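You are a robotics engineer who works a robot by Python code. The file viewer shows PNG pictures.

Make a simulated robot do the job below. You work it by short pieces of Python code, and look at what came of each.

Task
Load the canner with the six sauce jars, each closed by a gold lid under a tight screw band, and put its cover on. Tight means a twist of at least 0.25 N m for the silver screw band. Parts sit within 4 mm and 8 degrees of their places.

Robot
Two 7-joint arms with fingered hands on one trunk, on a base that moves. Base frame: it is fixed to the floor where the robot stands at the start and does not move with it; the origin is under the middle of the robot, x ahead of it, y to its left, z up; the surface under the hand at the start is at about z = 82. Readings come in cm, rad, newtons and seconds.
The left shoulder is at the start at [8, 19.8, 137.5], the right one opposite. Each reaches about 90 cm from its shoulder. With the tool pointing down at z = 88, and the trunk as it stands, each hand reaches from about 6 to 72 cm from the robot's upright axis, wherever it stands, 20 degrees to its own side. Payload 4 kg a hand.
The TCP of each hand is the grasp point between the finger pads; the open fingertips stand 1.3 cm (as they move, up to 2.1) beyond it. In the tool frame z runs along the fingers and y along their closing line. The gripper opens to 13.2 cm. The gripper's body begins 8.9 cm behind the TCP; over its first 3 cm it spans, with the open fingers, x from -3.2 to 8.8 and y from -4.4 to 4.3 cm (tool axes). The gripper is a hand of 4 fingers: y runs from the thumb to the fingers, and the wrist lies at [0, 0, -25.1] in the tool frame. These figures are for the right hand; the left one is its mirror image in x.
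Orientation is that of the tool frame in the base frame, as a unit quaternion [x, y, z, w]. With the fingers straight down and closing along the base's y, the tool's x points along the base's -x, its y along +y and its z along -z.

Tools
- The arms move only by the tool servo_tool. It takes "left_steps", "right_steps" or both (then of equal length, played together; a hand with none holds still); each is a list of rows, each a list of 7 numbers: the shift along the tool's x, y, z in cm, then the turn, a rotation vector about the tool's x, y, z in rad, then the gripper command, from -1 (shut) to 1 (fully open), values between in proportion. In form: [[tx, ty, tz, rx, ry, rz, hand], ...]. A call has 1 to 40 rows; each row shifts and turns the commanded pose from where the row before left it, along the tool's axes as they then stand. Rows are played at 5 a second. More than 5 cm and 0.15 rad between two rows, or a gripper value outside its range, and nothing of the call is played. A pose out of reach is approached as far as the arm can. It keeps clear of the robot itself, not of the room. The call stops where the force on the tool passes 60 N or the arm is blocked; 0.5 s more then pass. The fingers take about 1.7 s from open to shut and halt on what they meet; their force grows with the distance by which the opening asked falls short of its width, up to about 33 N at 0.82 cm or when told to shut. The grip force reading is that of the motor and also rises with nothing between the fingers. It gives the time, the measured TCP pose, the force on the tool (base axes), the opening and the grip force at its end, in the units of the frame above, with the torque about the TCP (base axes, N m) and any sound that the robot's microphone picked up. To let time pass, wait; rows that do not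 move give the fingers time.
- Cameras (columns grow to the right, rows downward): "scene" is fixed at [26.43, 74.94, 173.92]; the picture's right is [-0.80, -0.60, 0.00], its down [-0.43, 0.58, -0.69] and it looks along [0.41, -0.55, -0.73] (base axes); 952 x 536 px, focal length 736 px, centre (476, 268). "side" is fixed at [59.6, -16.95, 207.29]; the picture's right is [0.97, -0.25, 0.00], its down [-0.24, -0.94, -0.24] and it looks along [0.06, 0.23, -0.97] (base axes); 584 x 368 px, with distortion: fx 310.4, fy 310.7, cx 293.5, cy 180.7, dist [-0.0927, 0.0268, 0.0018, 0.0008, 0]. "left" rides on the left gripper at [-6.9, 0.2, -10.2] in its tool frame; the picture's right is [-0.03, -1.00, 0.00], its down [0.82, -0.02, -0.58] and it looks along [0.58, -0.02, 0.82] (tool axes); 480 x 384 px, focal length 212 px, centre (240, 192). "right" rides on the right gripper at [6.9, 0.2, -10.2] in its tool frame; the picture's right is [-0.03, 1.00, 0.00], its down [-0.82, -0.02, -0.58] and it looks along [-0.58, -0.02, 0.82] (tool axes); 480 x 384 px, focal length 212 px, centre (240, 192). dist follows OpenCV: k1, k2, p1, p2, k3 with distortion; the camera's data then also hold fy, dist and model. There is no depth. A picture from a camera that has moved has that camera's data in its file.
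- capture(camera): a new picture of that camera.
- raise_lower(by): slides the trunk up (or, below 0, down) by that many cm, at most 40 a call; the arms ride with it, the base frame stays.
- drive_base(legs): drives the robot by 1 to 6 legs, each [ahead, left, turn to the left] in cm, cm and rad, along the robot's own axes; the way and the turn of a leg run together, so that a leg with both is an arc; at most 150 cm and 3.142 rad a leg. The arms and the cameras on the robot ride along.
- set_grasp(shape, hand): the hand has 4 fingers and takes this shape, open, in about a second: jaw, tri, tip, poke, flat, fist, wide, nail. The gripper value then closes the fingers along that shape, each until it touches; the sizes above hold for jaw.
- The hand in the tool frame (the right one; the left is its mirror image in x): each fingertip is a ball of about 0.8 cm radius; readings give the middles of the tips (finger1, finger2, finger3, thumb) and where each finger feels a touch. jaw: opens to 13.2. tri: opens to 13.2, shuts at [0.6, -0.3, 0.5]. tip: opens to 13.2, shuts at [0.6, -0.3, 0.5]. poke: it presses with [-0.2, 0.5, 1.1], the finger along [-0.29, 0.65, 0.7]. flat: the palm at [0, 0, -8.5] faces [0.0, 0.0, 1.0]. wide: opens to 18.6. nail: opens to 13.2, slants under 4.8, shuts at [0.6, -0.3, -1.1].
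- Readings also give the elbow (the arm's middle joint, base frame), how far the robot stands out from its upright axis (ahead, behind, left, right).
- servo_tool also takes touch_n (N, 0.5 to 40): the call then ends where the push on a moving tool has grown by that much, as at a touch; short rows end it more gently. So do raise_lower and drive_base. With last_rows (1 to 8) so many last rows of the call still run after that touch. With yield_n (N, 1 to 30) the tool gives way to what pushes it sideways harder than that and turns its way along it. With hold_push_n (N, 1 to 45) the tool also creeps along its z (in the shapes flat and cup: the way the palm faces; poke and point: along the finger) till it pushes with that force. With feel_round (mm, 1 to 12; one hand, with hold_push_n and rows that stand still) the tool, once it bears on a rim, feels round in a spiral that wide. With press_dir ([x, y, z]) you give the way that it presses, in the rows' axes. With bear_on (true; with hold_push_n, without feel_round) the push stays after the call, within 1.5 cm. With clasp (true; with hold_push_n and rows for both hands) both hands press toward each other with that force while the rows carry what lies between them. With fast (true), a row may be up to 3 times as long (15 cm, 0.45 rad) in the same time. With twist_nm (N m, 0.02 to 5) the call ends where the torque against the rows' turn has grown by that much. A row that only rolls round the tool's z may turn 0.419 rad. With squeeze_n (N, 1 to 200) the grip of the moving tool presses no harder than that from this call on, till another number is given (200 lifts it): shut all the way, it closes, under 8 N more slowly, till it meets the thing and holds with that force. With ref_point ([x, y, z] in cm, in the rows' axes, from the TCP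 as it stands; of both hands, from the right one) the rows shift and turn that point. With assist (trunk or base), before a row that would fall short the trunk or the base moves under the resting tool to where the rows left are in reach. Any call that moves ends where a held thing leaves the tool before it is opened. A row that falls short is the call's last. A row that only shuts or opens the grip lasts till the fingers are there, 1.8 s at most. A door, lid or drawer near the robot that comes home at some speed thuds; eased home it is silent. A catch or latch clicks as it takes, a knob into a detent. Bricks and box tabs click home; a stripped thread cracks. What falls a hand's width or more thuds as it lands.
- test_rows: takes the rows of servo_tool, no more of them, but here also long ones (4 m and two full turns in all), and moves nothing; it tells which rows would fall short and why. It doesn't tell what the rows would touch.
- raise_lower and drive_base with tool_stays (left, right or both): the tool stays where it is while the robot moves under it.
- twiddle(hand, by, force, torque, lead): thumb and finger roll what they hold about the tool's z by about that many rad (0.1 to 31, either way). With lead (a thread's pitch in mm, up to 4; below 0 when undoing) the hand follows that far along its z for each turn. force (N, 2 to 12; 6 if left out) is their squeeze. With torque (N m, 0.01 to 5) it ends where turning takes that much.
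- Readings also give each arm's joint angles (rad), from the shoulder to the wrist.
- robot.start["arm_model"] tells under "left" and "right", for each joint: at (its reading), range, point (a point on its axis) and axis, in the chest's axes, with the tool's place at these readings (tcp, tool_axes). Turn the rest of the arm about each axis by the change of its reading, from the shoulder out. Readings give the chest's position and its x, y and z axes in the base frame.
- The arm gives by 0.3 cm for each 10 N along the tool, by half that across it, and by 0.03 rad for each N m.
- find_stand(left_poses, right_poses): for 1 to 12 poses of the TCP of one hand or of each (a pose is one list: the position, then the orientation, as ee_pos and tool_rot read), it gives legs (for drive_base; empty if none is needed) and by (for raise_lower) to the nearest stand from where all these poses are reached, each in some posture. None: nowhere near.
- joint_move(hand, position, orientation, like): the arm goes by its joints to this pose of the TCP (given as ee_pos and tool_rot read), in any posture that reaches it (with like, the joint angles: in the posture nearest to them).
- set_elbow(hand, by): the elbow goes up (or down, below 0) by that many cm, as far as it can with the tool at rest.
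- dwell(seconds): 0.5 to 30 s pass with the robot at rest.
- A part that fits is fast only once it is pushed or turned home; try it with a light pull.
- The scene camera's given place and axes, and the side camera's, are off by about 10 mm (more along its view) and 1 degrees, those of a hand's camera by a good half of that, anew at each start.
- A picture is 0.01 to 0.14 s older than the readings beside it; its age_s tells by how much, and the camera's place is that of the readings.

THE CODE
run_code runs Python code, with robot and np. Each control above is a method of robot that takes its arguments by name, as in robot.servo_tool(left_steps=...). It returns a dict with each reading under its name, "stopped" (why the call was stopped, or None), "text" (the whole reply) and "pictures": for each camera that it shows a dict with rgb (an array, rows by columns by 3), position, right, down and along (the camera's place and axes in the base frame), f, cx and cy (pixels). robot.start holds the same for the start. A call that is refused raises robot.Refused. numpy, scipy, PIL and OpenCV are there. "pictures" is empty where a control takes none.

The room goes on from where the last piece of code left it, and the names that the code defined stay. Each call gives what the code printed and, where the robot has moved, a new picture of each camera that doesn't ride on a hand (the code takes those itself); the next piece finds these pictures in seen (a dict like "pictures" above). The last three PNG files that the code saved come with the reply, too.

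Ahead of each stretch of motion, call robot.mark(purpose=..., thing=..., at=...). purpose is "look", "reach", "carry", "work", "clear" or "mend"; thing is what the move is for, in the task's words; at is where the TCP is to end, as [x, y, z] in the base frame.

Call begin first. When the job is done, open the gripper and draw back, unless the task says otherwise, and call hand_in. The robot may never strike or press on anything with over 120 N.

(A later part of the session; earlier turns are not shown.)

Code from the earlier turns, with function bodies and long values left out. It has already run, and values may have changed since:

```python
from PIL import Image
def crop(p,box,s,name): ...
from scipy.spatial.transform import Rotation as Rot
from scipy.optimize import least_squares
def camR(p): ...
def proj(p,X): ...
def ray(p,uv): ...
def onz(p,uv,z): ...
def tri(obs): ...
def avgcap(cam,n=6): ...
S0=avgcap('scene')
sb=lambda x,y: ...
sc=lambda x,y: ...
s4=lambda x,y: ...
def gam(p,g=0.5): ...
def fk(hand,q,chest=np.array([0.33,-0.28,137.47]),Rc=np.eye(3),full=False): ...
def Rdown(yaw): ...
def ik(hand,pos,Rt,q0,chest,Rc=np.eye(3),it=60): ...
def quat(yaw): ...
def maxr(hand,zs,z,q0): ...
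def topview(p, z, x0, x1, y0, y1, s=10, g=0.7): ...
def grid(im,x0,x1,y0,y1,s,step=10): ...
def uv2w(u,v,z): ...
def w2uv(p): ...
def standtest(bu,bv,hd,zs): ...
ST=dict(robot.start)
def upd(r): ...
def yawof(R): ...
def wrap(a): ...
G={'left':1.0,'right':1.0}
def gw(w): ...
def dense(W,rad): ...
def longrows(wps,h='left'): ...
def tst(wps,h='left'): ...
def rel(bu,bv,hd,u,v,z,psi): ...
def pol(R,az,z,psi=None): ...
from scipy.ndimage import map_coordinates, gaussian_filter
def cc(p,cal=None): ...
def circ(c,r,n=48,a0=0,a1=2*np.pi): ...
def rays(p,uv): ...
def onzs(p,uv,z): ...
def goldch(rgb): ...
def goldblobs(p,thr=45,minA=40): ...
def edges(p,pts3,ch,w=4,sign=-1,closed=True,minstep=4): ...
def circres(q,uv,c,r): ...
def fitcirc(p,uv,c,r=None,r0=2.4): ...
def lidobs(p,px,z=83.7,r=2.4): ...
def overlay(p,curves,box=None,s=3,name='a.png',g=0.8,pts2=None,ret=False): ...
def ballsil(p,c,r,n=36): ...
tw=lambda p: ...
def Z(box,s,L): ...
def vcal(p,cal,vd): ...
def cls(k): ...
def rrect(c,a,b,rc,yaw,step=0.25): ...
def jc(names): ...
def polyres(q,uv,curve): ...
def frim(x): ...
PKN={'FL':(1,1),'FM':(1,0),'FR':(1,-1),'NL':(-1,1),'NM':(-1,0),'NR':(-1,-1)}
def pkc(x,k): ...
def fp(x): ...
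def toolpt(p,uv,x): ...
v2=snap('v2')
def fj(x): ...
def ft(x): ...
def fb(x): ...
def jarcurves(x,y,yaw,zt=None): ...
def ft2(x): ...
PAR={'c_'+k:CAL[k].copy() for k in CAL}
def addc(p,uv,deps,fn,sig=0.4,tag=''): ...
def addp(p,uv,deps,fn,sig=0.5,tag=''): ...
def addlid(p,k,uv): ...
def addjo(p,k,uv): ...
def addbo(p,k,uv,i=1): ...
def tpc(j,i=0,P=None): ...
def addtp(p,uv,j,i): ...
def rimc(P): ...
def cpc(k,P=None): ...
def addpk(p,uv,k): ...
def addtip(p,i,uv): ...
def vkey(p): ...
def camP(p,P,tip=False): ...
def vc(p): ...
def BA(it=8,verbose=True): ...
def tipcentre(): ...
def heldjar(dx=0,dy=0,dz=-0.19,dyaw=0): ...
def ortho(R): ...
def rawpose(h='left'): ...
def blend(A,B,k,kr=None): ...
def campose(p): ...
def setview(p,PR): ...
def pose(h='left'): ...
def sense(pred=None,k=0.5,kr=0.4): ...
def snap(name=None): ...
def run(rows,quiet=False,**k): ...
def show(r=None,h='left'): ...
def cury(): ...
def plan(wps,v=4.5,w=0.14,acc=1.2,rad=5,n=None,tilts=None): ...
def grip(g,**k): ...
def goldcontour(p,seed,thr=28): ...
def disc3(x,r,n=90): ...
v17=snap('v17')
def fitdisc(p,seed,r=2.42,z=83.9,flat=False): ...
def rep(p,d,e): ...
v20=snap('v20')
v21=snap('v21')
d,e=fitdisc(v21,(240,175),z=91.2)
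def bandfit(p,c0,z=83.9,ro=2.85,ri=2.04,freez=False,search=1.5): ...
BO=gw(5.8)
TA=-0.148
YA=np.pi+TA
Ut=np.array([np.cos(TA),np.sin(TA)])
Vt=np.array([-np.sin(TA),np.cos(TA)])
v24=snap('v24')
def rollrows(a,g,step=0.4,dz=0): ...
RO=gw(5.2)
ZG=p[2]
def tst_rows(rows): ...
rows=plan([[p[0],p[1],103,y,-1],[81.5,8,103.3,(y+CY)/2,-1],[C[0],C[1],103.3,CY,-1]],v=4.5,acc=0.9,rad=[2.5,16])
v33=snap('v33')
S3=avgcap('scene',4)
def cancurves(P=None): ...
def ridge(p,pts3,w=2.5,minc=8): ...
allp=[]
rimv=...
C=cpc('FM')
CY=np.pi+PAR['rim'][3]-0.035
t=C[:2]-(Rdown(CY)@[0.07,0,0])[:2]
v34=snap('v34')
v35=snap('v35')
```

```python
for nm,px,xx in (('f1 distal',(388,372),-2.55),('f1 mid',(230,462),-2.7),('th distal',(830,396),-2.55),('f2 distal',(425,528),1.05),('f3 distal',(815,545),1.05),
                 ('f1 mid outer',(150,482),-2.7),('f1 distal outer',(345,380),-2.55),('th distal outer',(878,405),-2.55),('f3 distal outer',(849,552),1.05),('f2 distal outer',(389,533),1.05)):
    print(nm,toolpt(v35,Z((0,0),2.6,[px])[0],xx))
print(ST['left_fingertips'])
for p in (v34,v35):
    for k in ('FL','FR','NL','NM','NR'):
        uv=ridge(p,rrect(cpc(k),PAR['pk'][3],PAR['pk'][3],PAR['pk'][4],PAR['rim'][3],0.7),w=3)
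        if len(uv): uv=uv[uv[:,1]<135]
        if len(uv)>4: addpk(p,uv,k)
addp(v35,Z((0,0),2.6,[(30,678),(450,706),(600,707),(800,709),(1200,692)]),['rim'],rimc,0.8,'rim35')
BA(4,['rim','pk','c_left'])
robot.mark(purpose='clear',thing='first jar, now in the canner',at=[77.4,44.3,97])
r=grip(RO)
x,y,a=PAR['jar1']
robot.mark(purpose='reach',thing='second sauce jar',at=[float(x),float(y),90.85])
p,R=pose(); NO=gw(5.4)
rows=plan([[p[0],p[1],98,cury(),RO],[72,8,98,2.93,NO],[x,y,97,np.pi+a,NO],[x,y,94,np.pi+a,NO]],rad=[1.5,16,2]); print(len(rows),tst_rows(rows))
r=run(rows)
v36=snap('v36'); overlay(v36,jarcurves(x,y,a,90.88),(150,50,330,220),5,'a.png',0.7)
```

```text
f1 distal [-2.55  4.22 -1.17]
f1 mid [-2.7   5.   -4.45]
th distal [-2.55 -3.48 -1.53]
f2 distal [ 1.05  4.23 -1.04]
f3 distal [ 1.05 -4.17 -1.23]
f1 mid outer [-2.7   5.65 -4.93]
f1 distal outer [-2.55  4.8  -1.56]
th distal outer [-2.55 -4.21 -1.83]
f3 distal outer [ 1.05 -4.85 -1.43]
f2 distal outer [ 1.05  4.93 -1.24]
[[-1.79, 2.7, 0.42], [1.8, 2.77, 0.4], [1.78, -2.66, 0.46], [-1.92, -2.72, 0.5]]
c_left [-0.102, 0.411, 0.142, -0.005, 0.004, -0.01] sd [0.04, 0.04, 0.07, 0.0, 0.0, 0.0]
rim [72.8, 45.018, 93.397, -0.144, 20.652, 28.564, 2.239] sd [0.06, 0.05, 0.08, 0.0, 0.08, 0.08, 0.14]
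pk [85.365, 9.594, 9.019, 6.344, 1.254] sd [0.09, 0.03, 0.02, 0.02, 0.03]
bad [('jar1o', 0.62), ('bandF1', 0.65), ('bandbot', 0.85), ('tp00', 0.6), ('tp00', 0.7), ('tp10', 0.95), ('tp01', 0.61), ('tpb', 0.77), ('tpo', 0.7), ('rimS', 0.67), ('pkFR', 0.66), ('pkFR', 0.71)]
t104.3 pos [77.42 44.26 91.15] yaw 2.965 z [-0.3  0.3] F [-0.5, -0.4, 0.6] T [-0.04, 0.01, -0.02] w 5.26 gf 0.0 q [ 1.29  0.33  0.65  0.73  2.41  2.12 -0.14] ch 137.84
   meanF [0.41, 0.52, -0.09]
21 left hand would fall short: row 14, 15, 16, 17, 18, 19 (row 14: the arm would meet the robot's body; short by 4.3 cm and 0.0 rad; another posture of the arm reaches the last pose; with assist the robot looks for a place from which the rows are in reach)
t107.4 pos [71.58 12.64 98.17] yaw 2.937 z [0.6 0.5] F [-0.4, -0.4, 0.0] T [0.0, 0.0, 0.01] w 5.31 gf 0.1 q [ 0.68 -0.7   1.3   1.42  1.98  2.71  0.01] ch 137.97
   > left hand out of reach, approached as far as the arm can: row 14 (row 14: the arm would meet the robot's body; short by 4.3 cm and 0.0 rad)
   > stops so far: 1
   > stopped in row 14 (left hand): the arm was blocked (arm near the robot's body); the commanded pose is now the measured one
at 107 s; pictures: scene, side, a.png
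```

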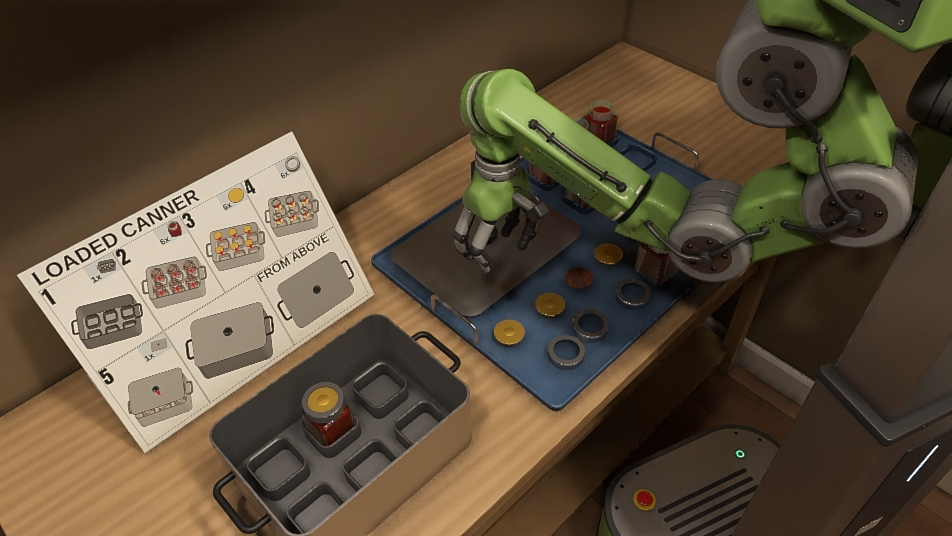

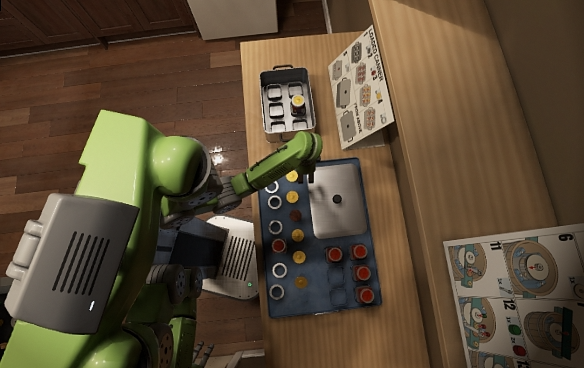

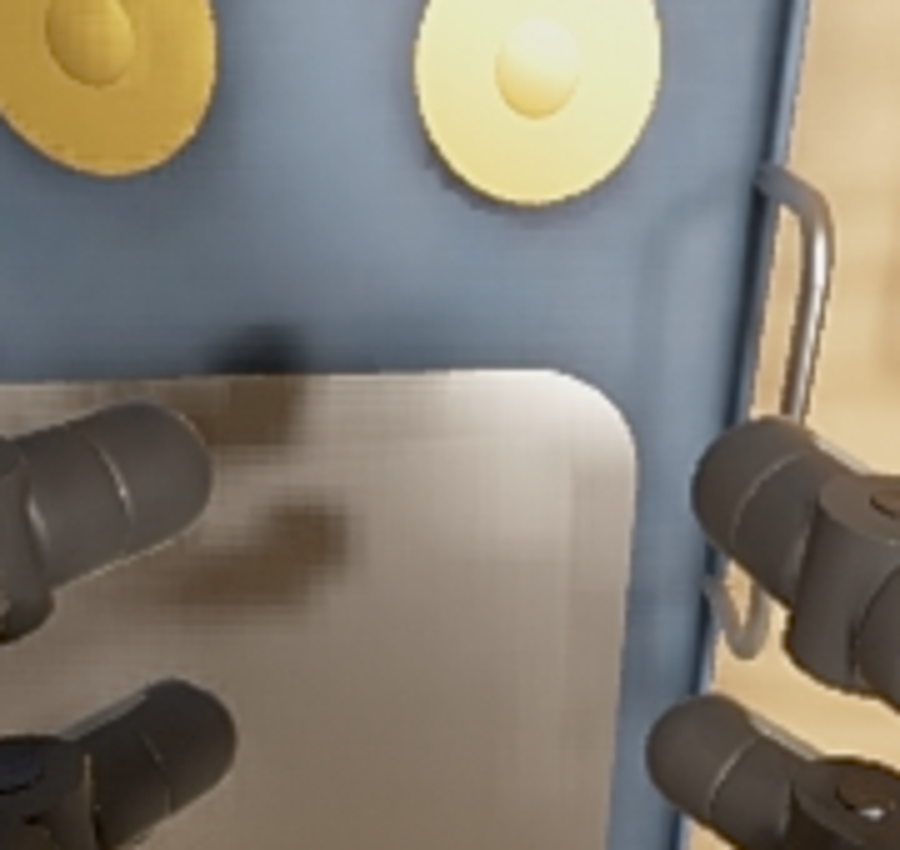

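```python
def go(wps,test=True,k={},**kw):
    rows=plan(wps,**kw)
    if test:
        assert len(rows)<=40,len(rows)
        t=tst_rows(rows)
        if 'every row' not in t: raise RuntimeError(t)
    r=run(rows,**k)
    if r['stopped'] and 'touch_n' not in k: raise RuntimeError(r['stopped'])
    return r
x,y,a=PAR['jar1']
for wp in ([75,2,96.5],[77,0,96.5],[79,2,96]):
    w=[wp+[2.92,NO],[66,-9,96,2.91,NO],[x,y,96,np.pi+a,NO],[x,y,94,np.pi+a,NO]]
    t=tst_rows(plan(w,rad=[6,6,1.5])); print(wp,t)
    if 'every row' in t: break
r=go(w,rad=[6,6,1.5])
v37=snap('v37'); overlay(v37,jarcurves(x,y,a,90.88),(150,50,330,220),5,'a.png',0.7)
```

```text
[75, 2, 96.5] every row is in reach
t110.8 pos [ 55.24 -11.34  93.97] yaw 2.902 z [-0.  -0.1] F [-0.2, -0.5, -0.3] T [-0.01, 0.0, -0.01] w 5.31 gf 0.1 q [-0.41 -0.81  0.92  1.87  2.09  2.59  1.18] ch 138.36
   > stops so far: 1
at 111 s; pictures: scene, side, a.png
```

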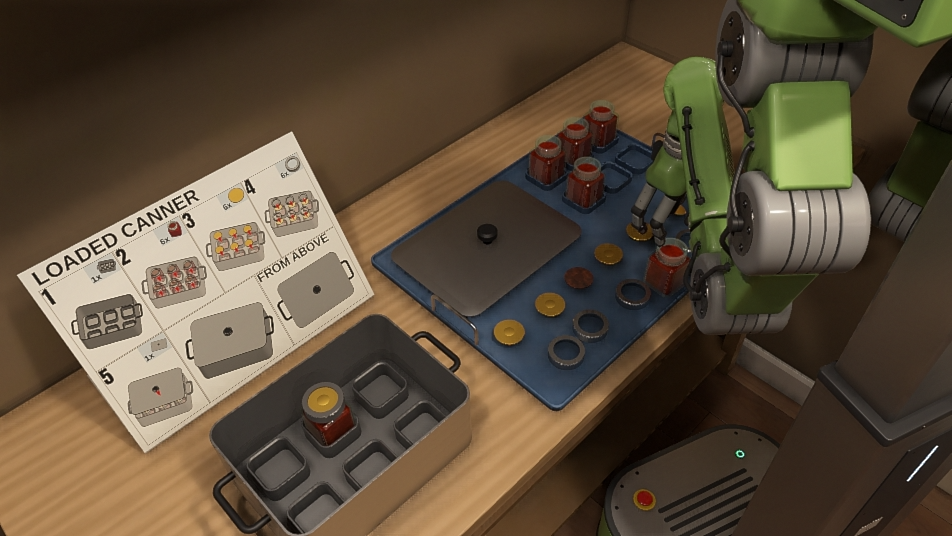

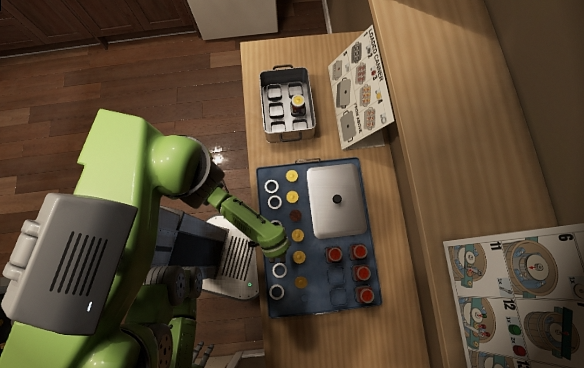

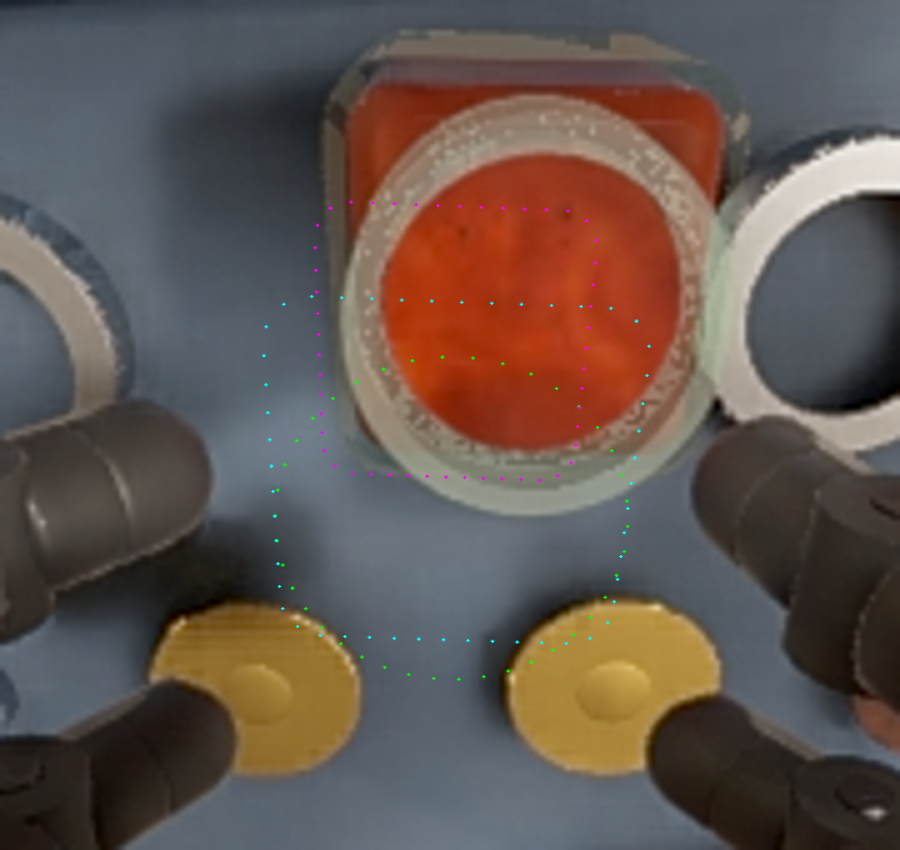

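```python
S4=avgcap('scene',4); S4['cam']='scene'
a_=np.array(Image.fromarray(gam(S0,0.7)).crop((560,170,760,340)).resize((700,595),Image.BICUBIC)); b_=np.array(Image.fromarray(gam(S4,0.7)).crop((560,170,760,340)).resize((700,595),Image.BICUBIC))
Image.fromarray(np.hstack([a_,b_])).save('a.png')
ro=Z((150,50),5,[(342,320),(365,400),(430,480),(530,516),(630,490),(700,420),(730,320)])
c,rr,res=fitcirc(v37,ro,np.array([52.5,-10,90.88])); print(c,rr,res)
for k,c0 in (('C',[55.5,-3.7]),('D',[53.08,-20.3])): print(k,bandfit(v37,c0,83.85,search=0.9)[:2])
cs=[circ([*PAR[k],83.9],2.42) for k in ('lidC','lidD')]+jarcurves(c[0],c[1],-0.25,90.88)
overlay(v37,cs,None,2.4,'b.png',0.7)
print(ST['robot x, y, heading'],ST['left_elbow'])
```

```text
[52.92 -9.76 90.88] 2.3994799017241446 [-0.2   1.55  1.45  0.11 -0.37 -0.15  0.24]
C (array([55.69, -3.72, 83.85]), np.float64(0.2740083580485717))
D (array([ 53.26, -20.4 ,  83.85]), np.float64(0.2602696071724139))
[24.62, -6.85, -0.495] [36.98, 11.95, 110.5]
at 111 s; pictures: a.png, b.png
```

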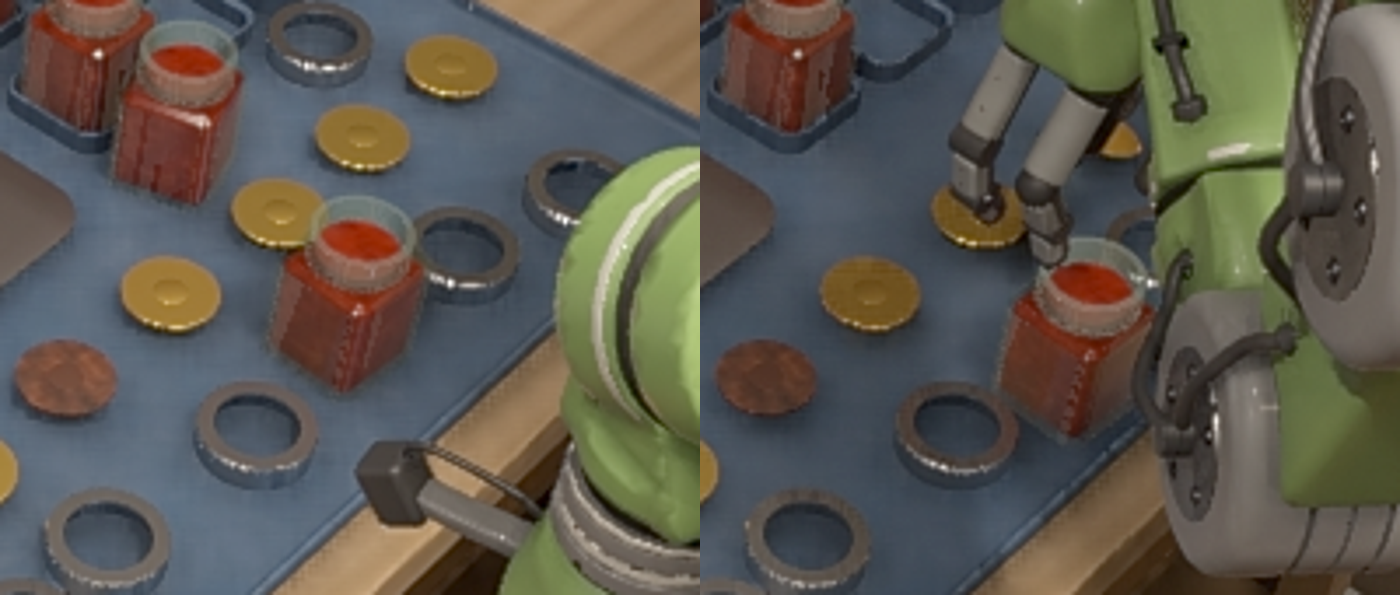

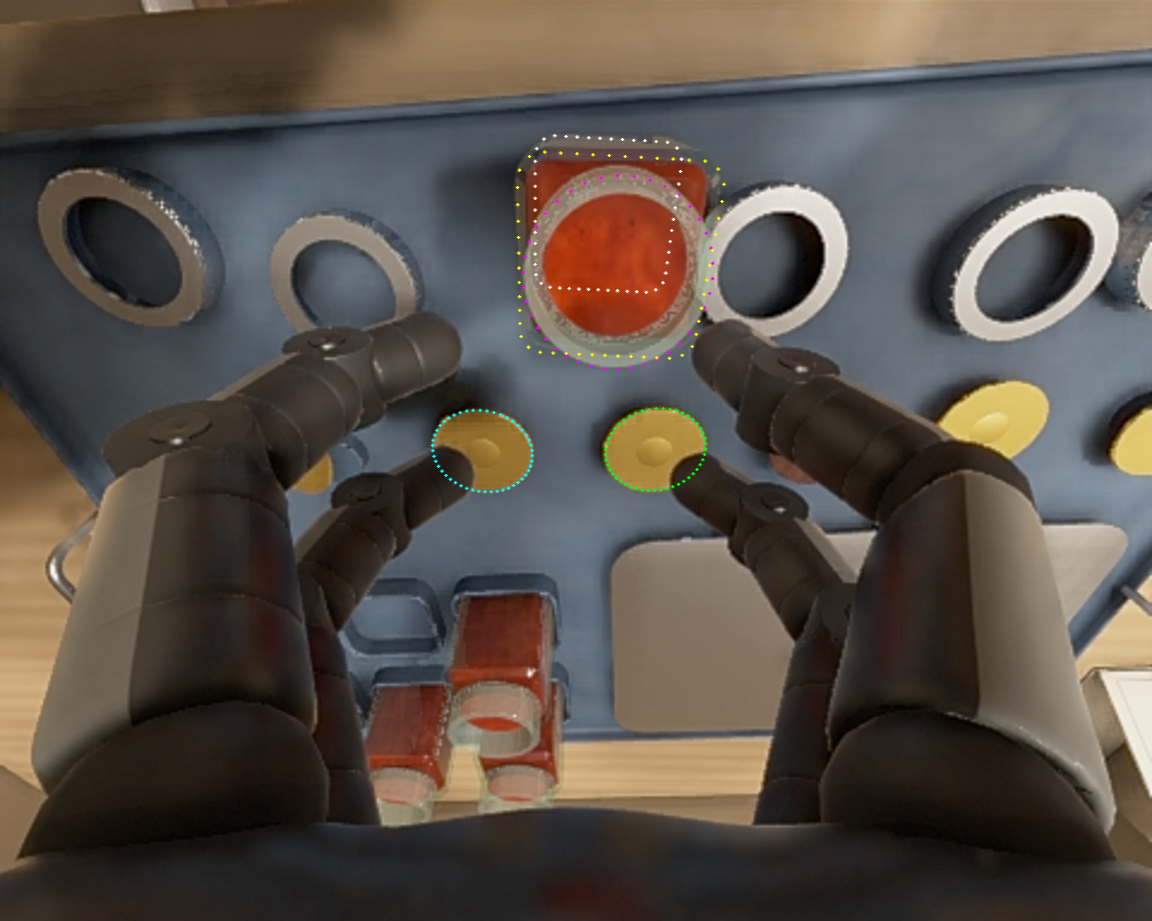

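```python
def jarfit(p,c0,z=90.88,ro=2.43,ri=1.98):
    q=vc(p); a=p['rgb'].astype(float); c=np.array([c0[0],c0[1],z])
    red=100*(a[...,0]-a[...,1])/(a[...,0]+a[...,1]+10); grn=200*(a[...,1]-a[...,2])/(a[...,1]+a[...,2]+10)
    for w in (5,2.5,2):
        tc=(q['position']-c)[:2]; tc/=np.linalg.norm(tc)
        ei=edges(p,circ(c,ri,72),red,w,-1,minstep=6); eo=edges(p,circ(c,ro,72),a[...,1],w,0,minstep=4)
        side=lambda e,r_:((onzs(q,e,z)-c)[:,:2]@tc)/r_
        ei=ei[side(ei,ri)>0.35]; eo=eo[side(eo,ro)<-0.1]
        s=least_squares(lambda x:np.r_[circres(q,ei,np.r_[x,z],ri),circres(q,eo,np.r_[x,z],ro)],c[:2],loss='cauchy',f_scale=0.4); c=np.r_[s.x,z]
    return c,np.median(abs(s.fun)),np.vstack([ei,eo])
print('check on the first jar',jarfit(v2,[68.2,-18])[:2],PAR['jar2'])
c,e,ee=jarfit(v37,[52.92,-9.76]); print(c,e)
bt=onzs(vc(v37),Z((150,50),5,[(380,83),(690,86)]),89.0); print('yaw from sauce edge',np.arctan2(*(bt[1]-bt[0])[1::-1])-np.pi/2)
overlay(v37,jarcurves(c[0],c[1],-0.22,90.88),(190,40,320,170),7,'a.png',0.7,pts2=ee)
```

```text
check on the first jar (array([ 68.32, -17.96,  90.88]), np.float64(0.15531011202841463)) [ 68.31 -17.97   0.17]
[52.84 -9.75 90.88] 0.22382010897567906
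yaw from sauce edge -0.2114638337546153
at 111 s; pictures: a.png
```

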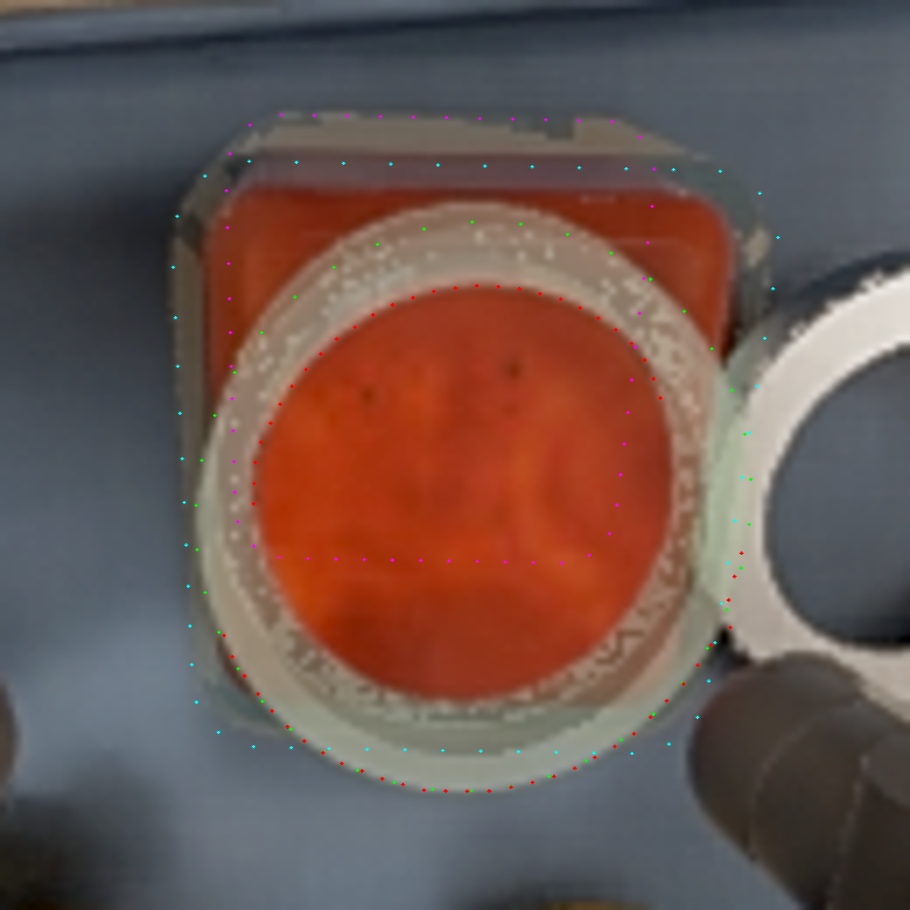

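```python
ya=np.pi-0.215
robot.mark(purpose='reach',thing='second sauce jar',at=[float(c[0]),float(c[1]),90.85])
r=go([[c[0],c[1],93.7,ya,NO]],v=1.5)
c2,e,ee=jarfit(snap(),c); print(c2,e)
r=go([[c2[0],c2[1],93.0,ya,NO],[c2[0],c2[1],90.85,ya,NO]],v=1.0,rad=0.3,k=dict(touch_n=5)); assert not r['stopped']
r=grip(-1,squeeze_n=15); print(tipcentre())
T=np.array([73.67,-27.78])
robot.mark(purpose='carry',thing='sauce jar into a tray pocket that keeps it from turning',at=[float(T[0]),float(T[1]),90.85])
p,R=pose()
r=go([[p[0],p[1],94.2,ya,-1],[66.3,-26.7,94.2,YA,-1],[T[0],T[1],94.0,YA,-1],[T[0],T[1],92.9,YA,-1]],v=3,acc=0.7,rad=[1.2,4,0.8]); print(tipcentre())
v38=snap('v38')
overlay(v38,heldjar(dz=-0.03)+[rrect(tpc(j,i),6.37,6.37,1.2,TA,0.4) for j,i in((1,0),(0,0),(2,0))],(140,50,340,220),5,'a.png')
```

```text
t111.9 pos [52.85 -9.72 93.72] yaw 2.927 z [ 0.2 -0.2] F [-0.6, 0.1, -0.2] T [0.01, -0.01, -0.01] w 5.31 gf 0.0 q [-0.46 -0.87  0.84  2.01  2.08  2.6   1.24] ch 137.83
   > stops so far: 1
[52.73 -9.78 90.88] 0.1854952602589139
t113.4 pos [52.74 -9.77 90.82] yaw 2.927 z [-0.1  0.2] F [-0.6, 0.2, 0.5] T [0.03, 0.0, -0.01] w 5.31 gf 0.1 q [-0.47 -0.79  0.7   2.01  2.16  2.49  1.33] ch 137.83
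   > stops so far: 1
t114.7 pos [52.73 -9.77 90.81] yaw 2.926 z [-0.1  0.3] F [0.8, 1.0, -0.3] T [0.01, -0.01, -0.01] w 3.19 gf 15.0 q [-0.47 -0.79  0.7   2.01  2.16  2.49  1.33] ch 137.82
   > stops so far: 1
   meanF [-0.24, -0.17, 0.17]
   touch [[-1.47, 1.81, 0.48], [1.51, 1.95, 0.52], [1.52, -1.88, 0.51], [-1.44, -1.94, 0.42]]
[0.01 0.03 3.01]
t118.6 pos [ 73.69 -27.83  92.93] yaw 2.991 z [ 0.1 -0. ] F [-0.6, 0.4, -3.6] T [0.0, 0.0, 0.02] w 3.12 gf 15.4 q [-0.32  0.18  0.57  1.15  2.19  2.45  1.28] ch 137.89
   > stops so far: 1
   touch [[-1.59, 1.87, 0.48], [1.62, 1.84, 0.55], [1.63, -1.74, 0.52], [-1.59, -1.84, 0.54]]
[-0.03  0.03  2.89]
at 119 s; pictures: scene, side, a.png
```

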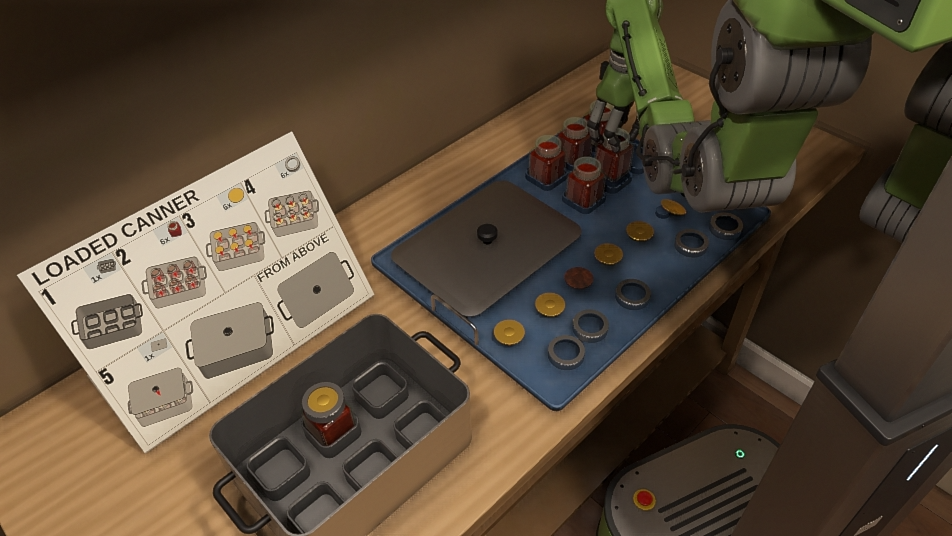

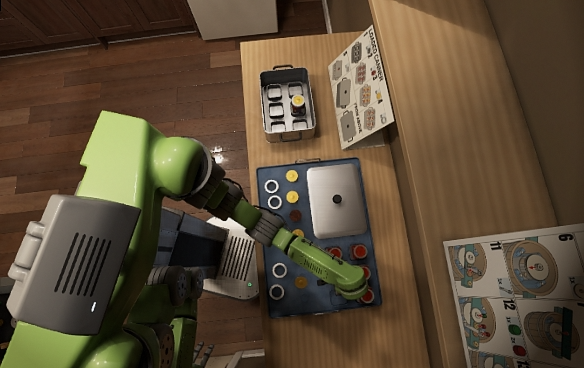

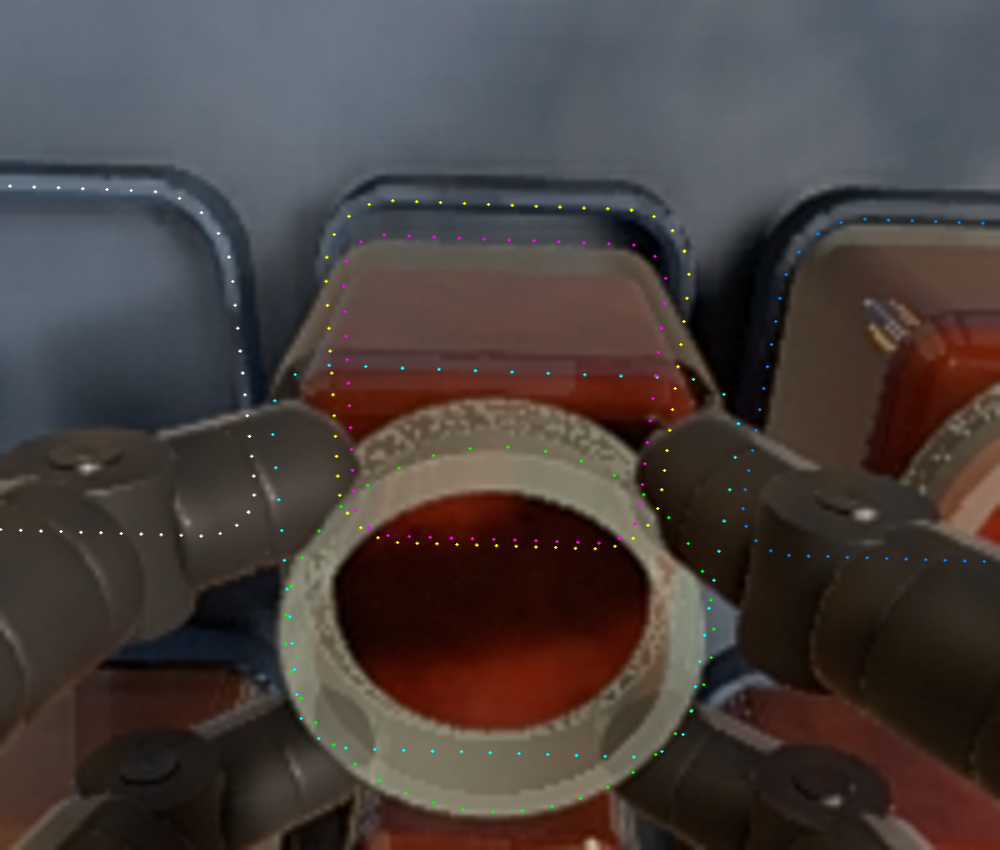

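```python
def show(r=None,h='left'):
    p,R=pose(h)
    print('t%.1f'%ST['time'],'pos',p,'yaw %.3f'%cury(),'z',np.round(R[:2,2]*100,1),'F',ST[h+'_force'],'Tz',ST[h+'_wrist_torque'][2],'w',ST[h+'_width'],'gf',ST[h+'_grasp_force'],'q7',ST[h+'_joint angles'][6],'touch',None if r is None or 'left_touch' not in r else [None if t is None else t[2] for t in r['left_touch']])
    if r is not None:
        for l in r['text'].split('\n'):
            if not l.startswith(('left_','right_','time','trunk tr','robot x','stands','chest','at ','left joints allow','right joints allow','stops so far')): print('   >',l[:130])
def RT(y,tx=0,ty=0): return Rdown(y)@Rot.from_euler('x',tx).as_matrix()@Rot.from_euler('y',ty).as_matrix()
def decomp():
    R=pose()[1]; a=Rot.from_matrix(R@np.diag([-1.,1,-1])).as_euler('ZXY'); q=ST['left_joint angles']
    g=q[6]+q[0]+ST['robot x, y, heading'][2]+np.pi-(q[4]-np.pi/2); return g+wrap(a[0]-g),-a[1],a[2]
def cury(): return decomp()[0]
assert np.allclose(RT(*decomp()),pose()[1],atol=1e-4)
def plan(wps,v=4.5,w=0.14,acc=1.2,rad=5,n=None):
    """wps rows: x,y,z,yaw(unwrapped),grip[,tilt about tool x, tilt about tool y]"""
    p0,R0_=pose(); y0,tx,ty=decomp()
    D=dense([[*p0,y0,G['left'],tx,ty]]+[list(x)+[0]*(7-len(x)) for x in wps],rad)
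    dp=np.linalg.norm(np.diff(D[:,:3],axis=0),axis=1); dy=np.linalg.norm(np.diff(D[:,[3,5,6]],axis=0),axis=1)*1.03
    ds=np.maximum(np.maximum(dp,dy*v/w),1e-7); s=np.r_[0,np.cumsum(ds)]
    d=np.diff(D[:,:3],axis=0)/ds[:,None]; k=np.r_[0,np.linalg.norm(np.diff(d,axis=0),axis=1)/(0.5*(ds[1:]+ds[:-1])+1e-3),0]
    vm=np.minimum(v,np.sqrt(2*acc/(k+1e-6))); vm=np.maximum(vm,min(v,1.0)); vm[0]=vm[-1]=min(v,0.4)
    for i in range(1,len(s)): vm[i]=min(vm[i],np.sqrt(vm[i-1]**2+2*acc*ds[i-1]))
    for i in range(len(s)-2,-1,-1): vm[i]=min(vm[i],np.sqrt(vm[i+1]**2+2*acc*ds[i]))
    t=np.r_[0,np.cumsum(ds/(0.5*(vm[1:]+vm[:-1])))]
    N=max(1,int(np.ceil(t[-1]))) if n is None else n
    Q=np.stack([np.interp(np.linspace(0,t[-1],N+1),t,D[:,j]) for j in range(7)],1)
    rows=[]; Rp=R0_; pp=p0
    for i in range(1,N+1):
        Rn=RT(Q[i,3],Q[i,5],Q[i,6])
        rows.append([float(x) for x in (*(Rp.T@(Q[i,:3]-pp)),*Rot.from_matrix(Rp.T@Rn).as_rotvec(),np.clip(Q[i,4],-1,1))]); Rp=Rn; pp=Q[i,:3]
    return rows
T2=T+0.08*Vt
r=go([[T2[0],T2[1],92.3,YA,-1],[T2[0],T2[1],90.45,YA,-1]],v=0.5,rad=0.3,k=dict(touch_n=4.5))
assert pose()[0][2]<91.1
robot.mark(purpose='clear',thing='sauce jar',at=[73.7,-27.7,94.0])
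r=grip(BO); p,R=pose()
c,e,ee=jarfit(snap(),p[:2]); print('jar',c,e); J=c[:2].copy()
robot.mark(purpose='reach',thing='gold lid that leans on its post',at=[60.2,-26.7,84.3])
r=go([[p[0],p[1],94.5,YA,BO],[60.2,-26.7,94.0,3.9,BO],[60.2,-26.7,88.5,4.1,BO]],rad=[2,4])
v39=snap('v39'); d,e=fitdisc(v39,proj(vc(v39),[60.05,-26.85,83.65])[0],z=83.65); rep(v39,d,e)
overlay(v39,[disc3(d,2.42),circ([60.95,-24.88,83.55],1.27)],(150,60,330,220),5,'a.png',0.7)
```

```text
t120.1 pos [ 73.76 -27.75  91.64] yaw 2.997 z [-0.   0.2] F [0.0, 0.3, -2.8] Tz -0.02 w 3.13 gf 14.8 q7 1.325 touch [0.42, 0.41, 0.46, 0.56]
   > stopped in row 5 (left hand): the force on the tool changed by as much as was asked; the commanded pose now lies on the row's line
Traceback (most recent call last):
  File "code69", line 34, in <module>
    assert pose()[0][2]<91.1
           ^^^^^^^^^^^^^^^^^
AssertionError
at 120 s; pictures: scene, side
```

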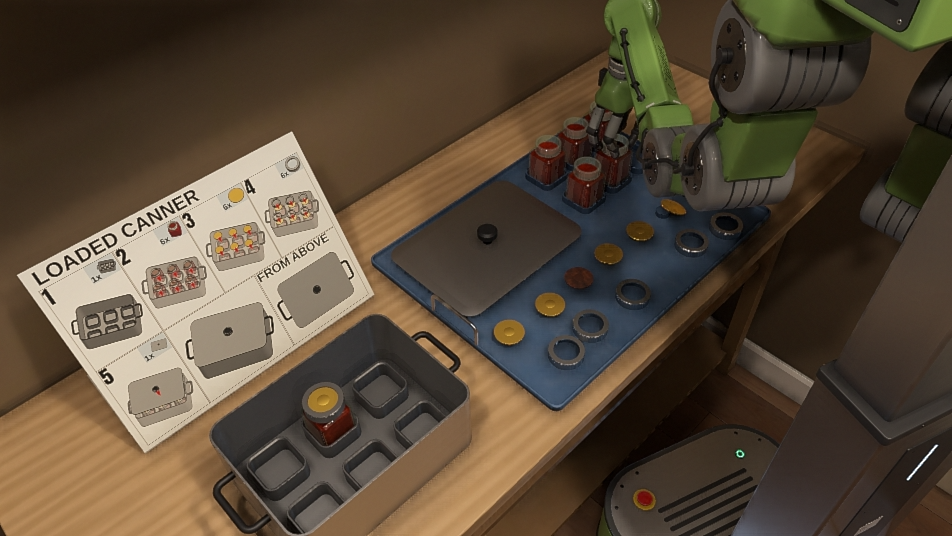

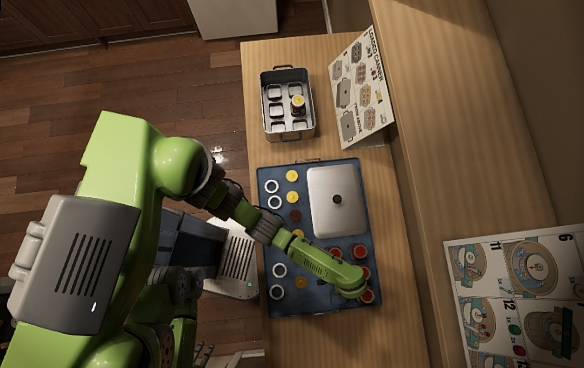

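```python
v40=snap('v40')
overlay(v40,heldjar(dz=-0.03)+[rrect(tpc(j,i),6.37,6.37,1.2,TA,0.4) for j,i in((1,0),(0,0),(2,0))],(170,70,310,150),6,'b.png')
T2=T-0.08*Ut+0.04*Vt
r=go([[T2[0],T2[1],91.55,YA,-1],[T2[0],T2[1],90.45,YA,-1]],v=0.35,rad=0.1,k=dict(touch_n=6))
assert pose()[0][2]<91.1
robot.mark(purpose='clear',thing='sauce jar',at=[73.7,-27.7,94.0])
r=grip(BO); p,R=pose()
c,e,ee=jarfit(snap(),p[:2]); print('jar',c,e); J=c[:2].copy()
robot.mark(purpose='reach',thing='gold lid that leans on its post',at=[60.2,-26.7,84.3])
r=go([[p[0],p[1],94.5,YA,BO],[60.2,-26.7,94.0,3.9,BO],[60.2,-26.7,88.5,4.1,BO]],rad=[2,4])
v39=snap('v39'); d,e=fitdisc(v39,proj(vc(v39),[60.05,-26.85,83.65])[0],z=83.65); rep(v39,d,e)
overlay(v39,[disc3(d,2.42),circ([60.95,-24.88,83.55],1.27)],(150,60,330,220),5,'a.png',0.7)
```

```text
t121.4 pos [ 73.54 -27.74  90.8 ] yaw 2.997 z [0.2 0.2] F [0.8, -1.1, 1.7] Tz -0.02 w 3.13 gf 15.7 q7 1.358 touch [0.42, 0.41, 0.48, 0.47]
t123.2 pos [ 73.54 -27.73  90.78] yaw 2.997 z [0.1 0.1] F [0.1, -0.4, 0.3] Tz 0.01 w 5.83 gf 0.0 q7 1.356 touch None
jar [ 73.63 -27.86  90.88] 0.28596657352686505
t126.3 pos [ 60.22 -26.66  88.41] yaw 4.100 z [-0.1 -0. ] F [-0.5, -0.5, 0.2] Tz -0.01 w 5.86 gf 0.0 q7 2.623 touch None
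lid [ 59.91 -26.82  83.74] tilt [22.43 -3.6 ] e0.12 in tool [-0.31 -0.15  4.67]
at 126 s; pictures: scene, side, b.png, a.png
```

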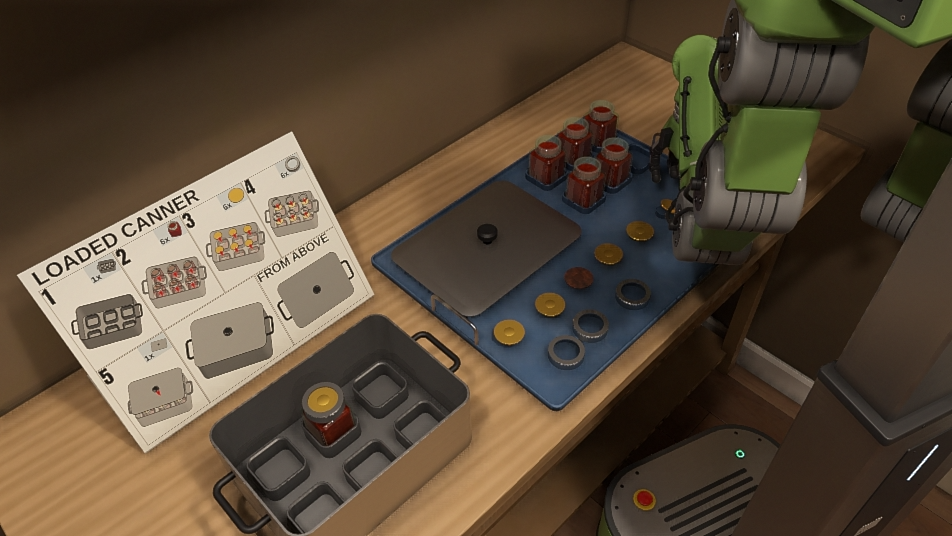

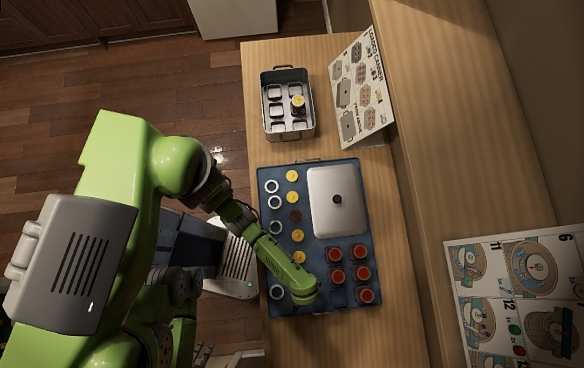

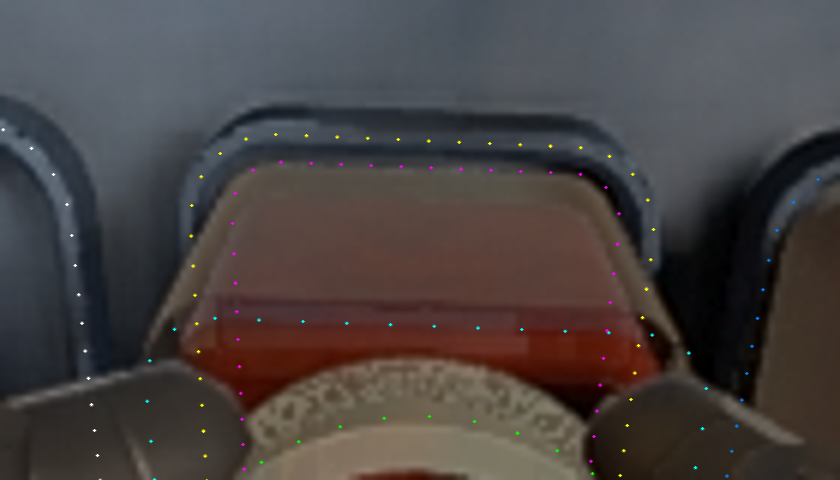

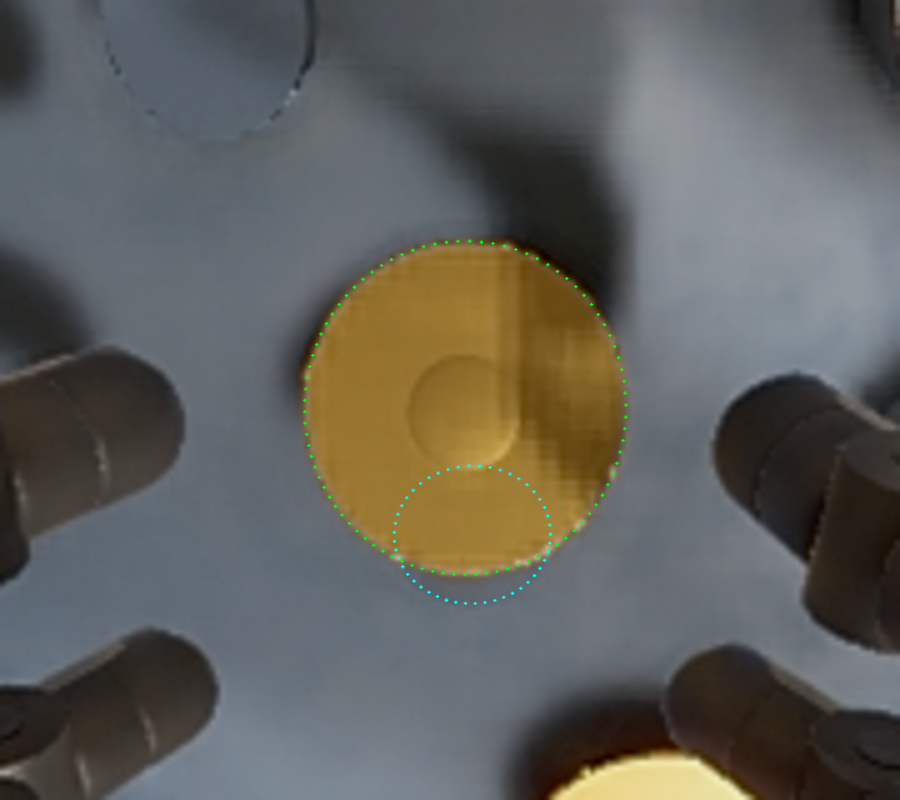

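```python
x0=np.array([59.95,-26.8,83.7,0.29,-0.15]); EE=[]
for p in (v39,v21,v17,v24,v20):
    g=p['rgb'][...,0].astype(float)-p['rgb'][...,2]; EE.append((p,g))
for w in (4,2.5):
    obs=[(vc(p),edges(p,disc3(x0,2.42,72),g,w,minstep=12)) for p,g in EE]
    def f(x): return np.concatenate([polyres(q,uv,disc3(x[:5]+np.r_[x[5+3*i:8+3*i],0,0],2.42)) for i,(q,uv) in enumerate(obs) if len(uv)]+[x[5:]/0.07*1.0])
    s=least_squares(f,np.r_[x0,np.zeros(15)],loss='cauchy',f_scale=0.5); x0=s.x[:5]
nrm=Rot.from_rotvec([x0[3],x0[4],0]).apply([0,0,1]); tl=np.arccos(nrm[2]); az=np.arctan2(nrm[1],nrm[0])%(2*np.pi)
print(x0[:3],'tilt',np.degrees(tl),'lean az',np.degrees(az),az,[len(o[1]) for o in obs],np.median(abs(s.fun)))
LE=x0[:3].copy()
for ty in (tl,-tl): print(ty,-RT(az,0,ty)[:,2],nrm)
```

```text
[ 60.13 -26.78  83.7 ] tilt 21.678393791102852 lean az 249.95161045306713 4.362478573068297 [65, 72, 57, 72, 72] 0.09450646080615493
0.3783593481986406 [-0.13 -0.35  0.93] [-0.13 -0.35  0.93]
-0.3783593481986406 [0.13 0.35 0.93] [-0.13 -0.35  0.93]
at 126 s; pictures: none, as the robot has not moved
```

```python
yl=4.30; ty=0.37
Rl=RT(yl,0,ty); LE=np.array([60.03,-26.8,83.7])
t0=LE-Rl@[-1.8,0,0.52]; t1=t0-Rl[:,2]*1.6
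robot.mark(purpose='mend',thing='gold lid that leans on its post',at=[float(a) for a in t0])
r=go([[*(t0-Rl[:,2]*3),yl,BO,0,ty],[*t1,yl,BO,0,ty]],v=2,rad=0.8)
def fitdisc2(p,c0,n0,r=2.42,wt=20):
    q=vc(p); g=p['rgb'][...,0].astype(float)-p['rgb'][...,2]
    a=np.cross([0,0,1.],n0); a=a/(np.linalg.norm(a)+1e-9)*np.arccos(np.clip(n0[2],-1,1)); x=np.r_[c0,a[:2]]
    for w in (8,4,2.5):
        uv=edges(p,disc3(x,r,72),g,w,minstep=8)
        s=least_squares(lambda y:np.r_[polyres(q,uv,disc3(y,r)),(y[3:]-a[:2])*wt*0.1],x,loss='cauchy',f_scale=0.3); x=s.x
    return x,np.median(abs(s.fun))
def rep(p,d,e):
    n=p['Rt'].T@Rot.from_rotvec([d[3],d[4],0]).apply([0,0,1]); print('lid',d[:3],'tilt',np.degrees(d[3:]),'e%.2f'%e,'in tool',p['Rt'].T@(d[:3]-p['tcp']),'n',np.round(np.degrees(n[:2]),1))
v41=snap('v41'); d,e=fitdisc2(v41,LE,nrm); rep(v41,d,e)
overlay(v41,[disc3(d,2.42)],(150,60,330,220),5,'a.png',0.7)
```

```text
t127.7 pos [ 60.39 -25.94  86.21] yaw 4.298 z [14.7 33. ] F [0.4, -0.1, 0.3] Tz -0.02 w 5.86 gf 0.1 q7 2.766 touch None
lid [ 59.96 -26.74  83.67] tilt [20.12 -8.18] e0.07 in tool [-1.76 -0.07  2.04] n [-0.5  0.7]
at 128 s; pictures: scene, side, a.png
```

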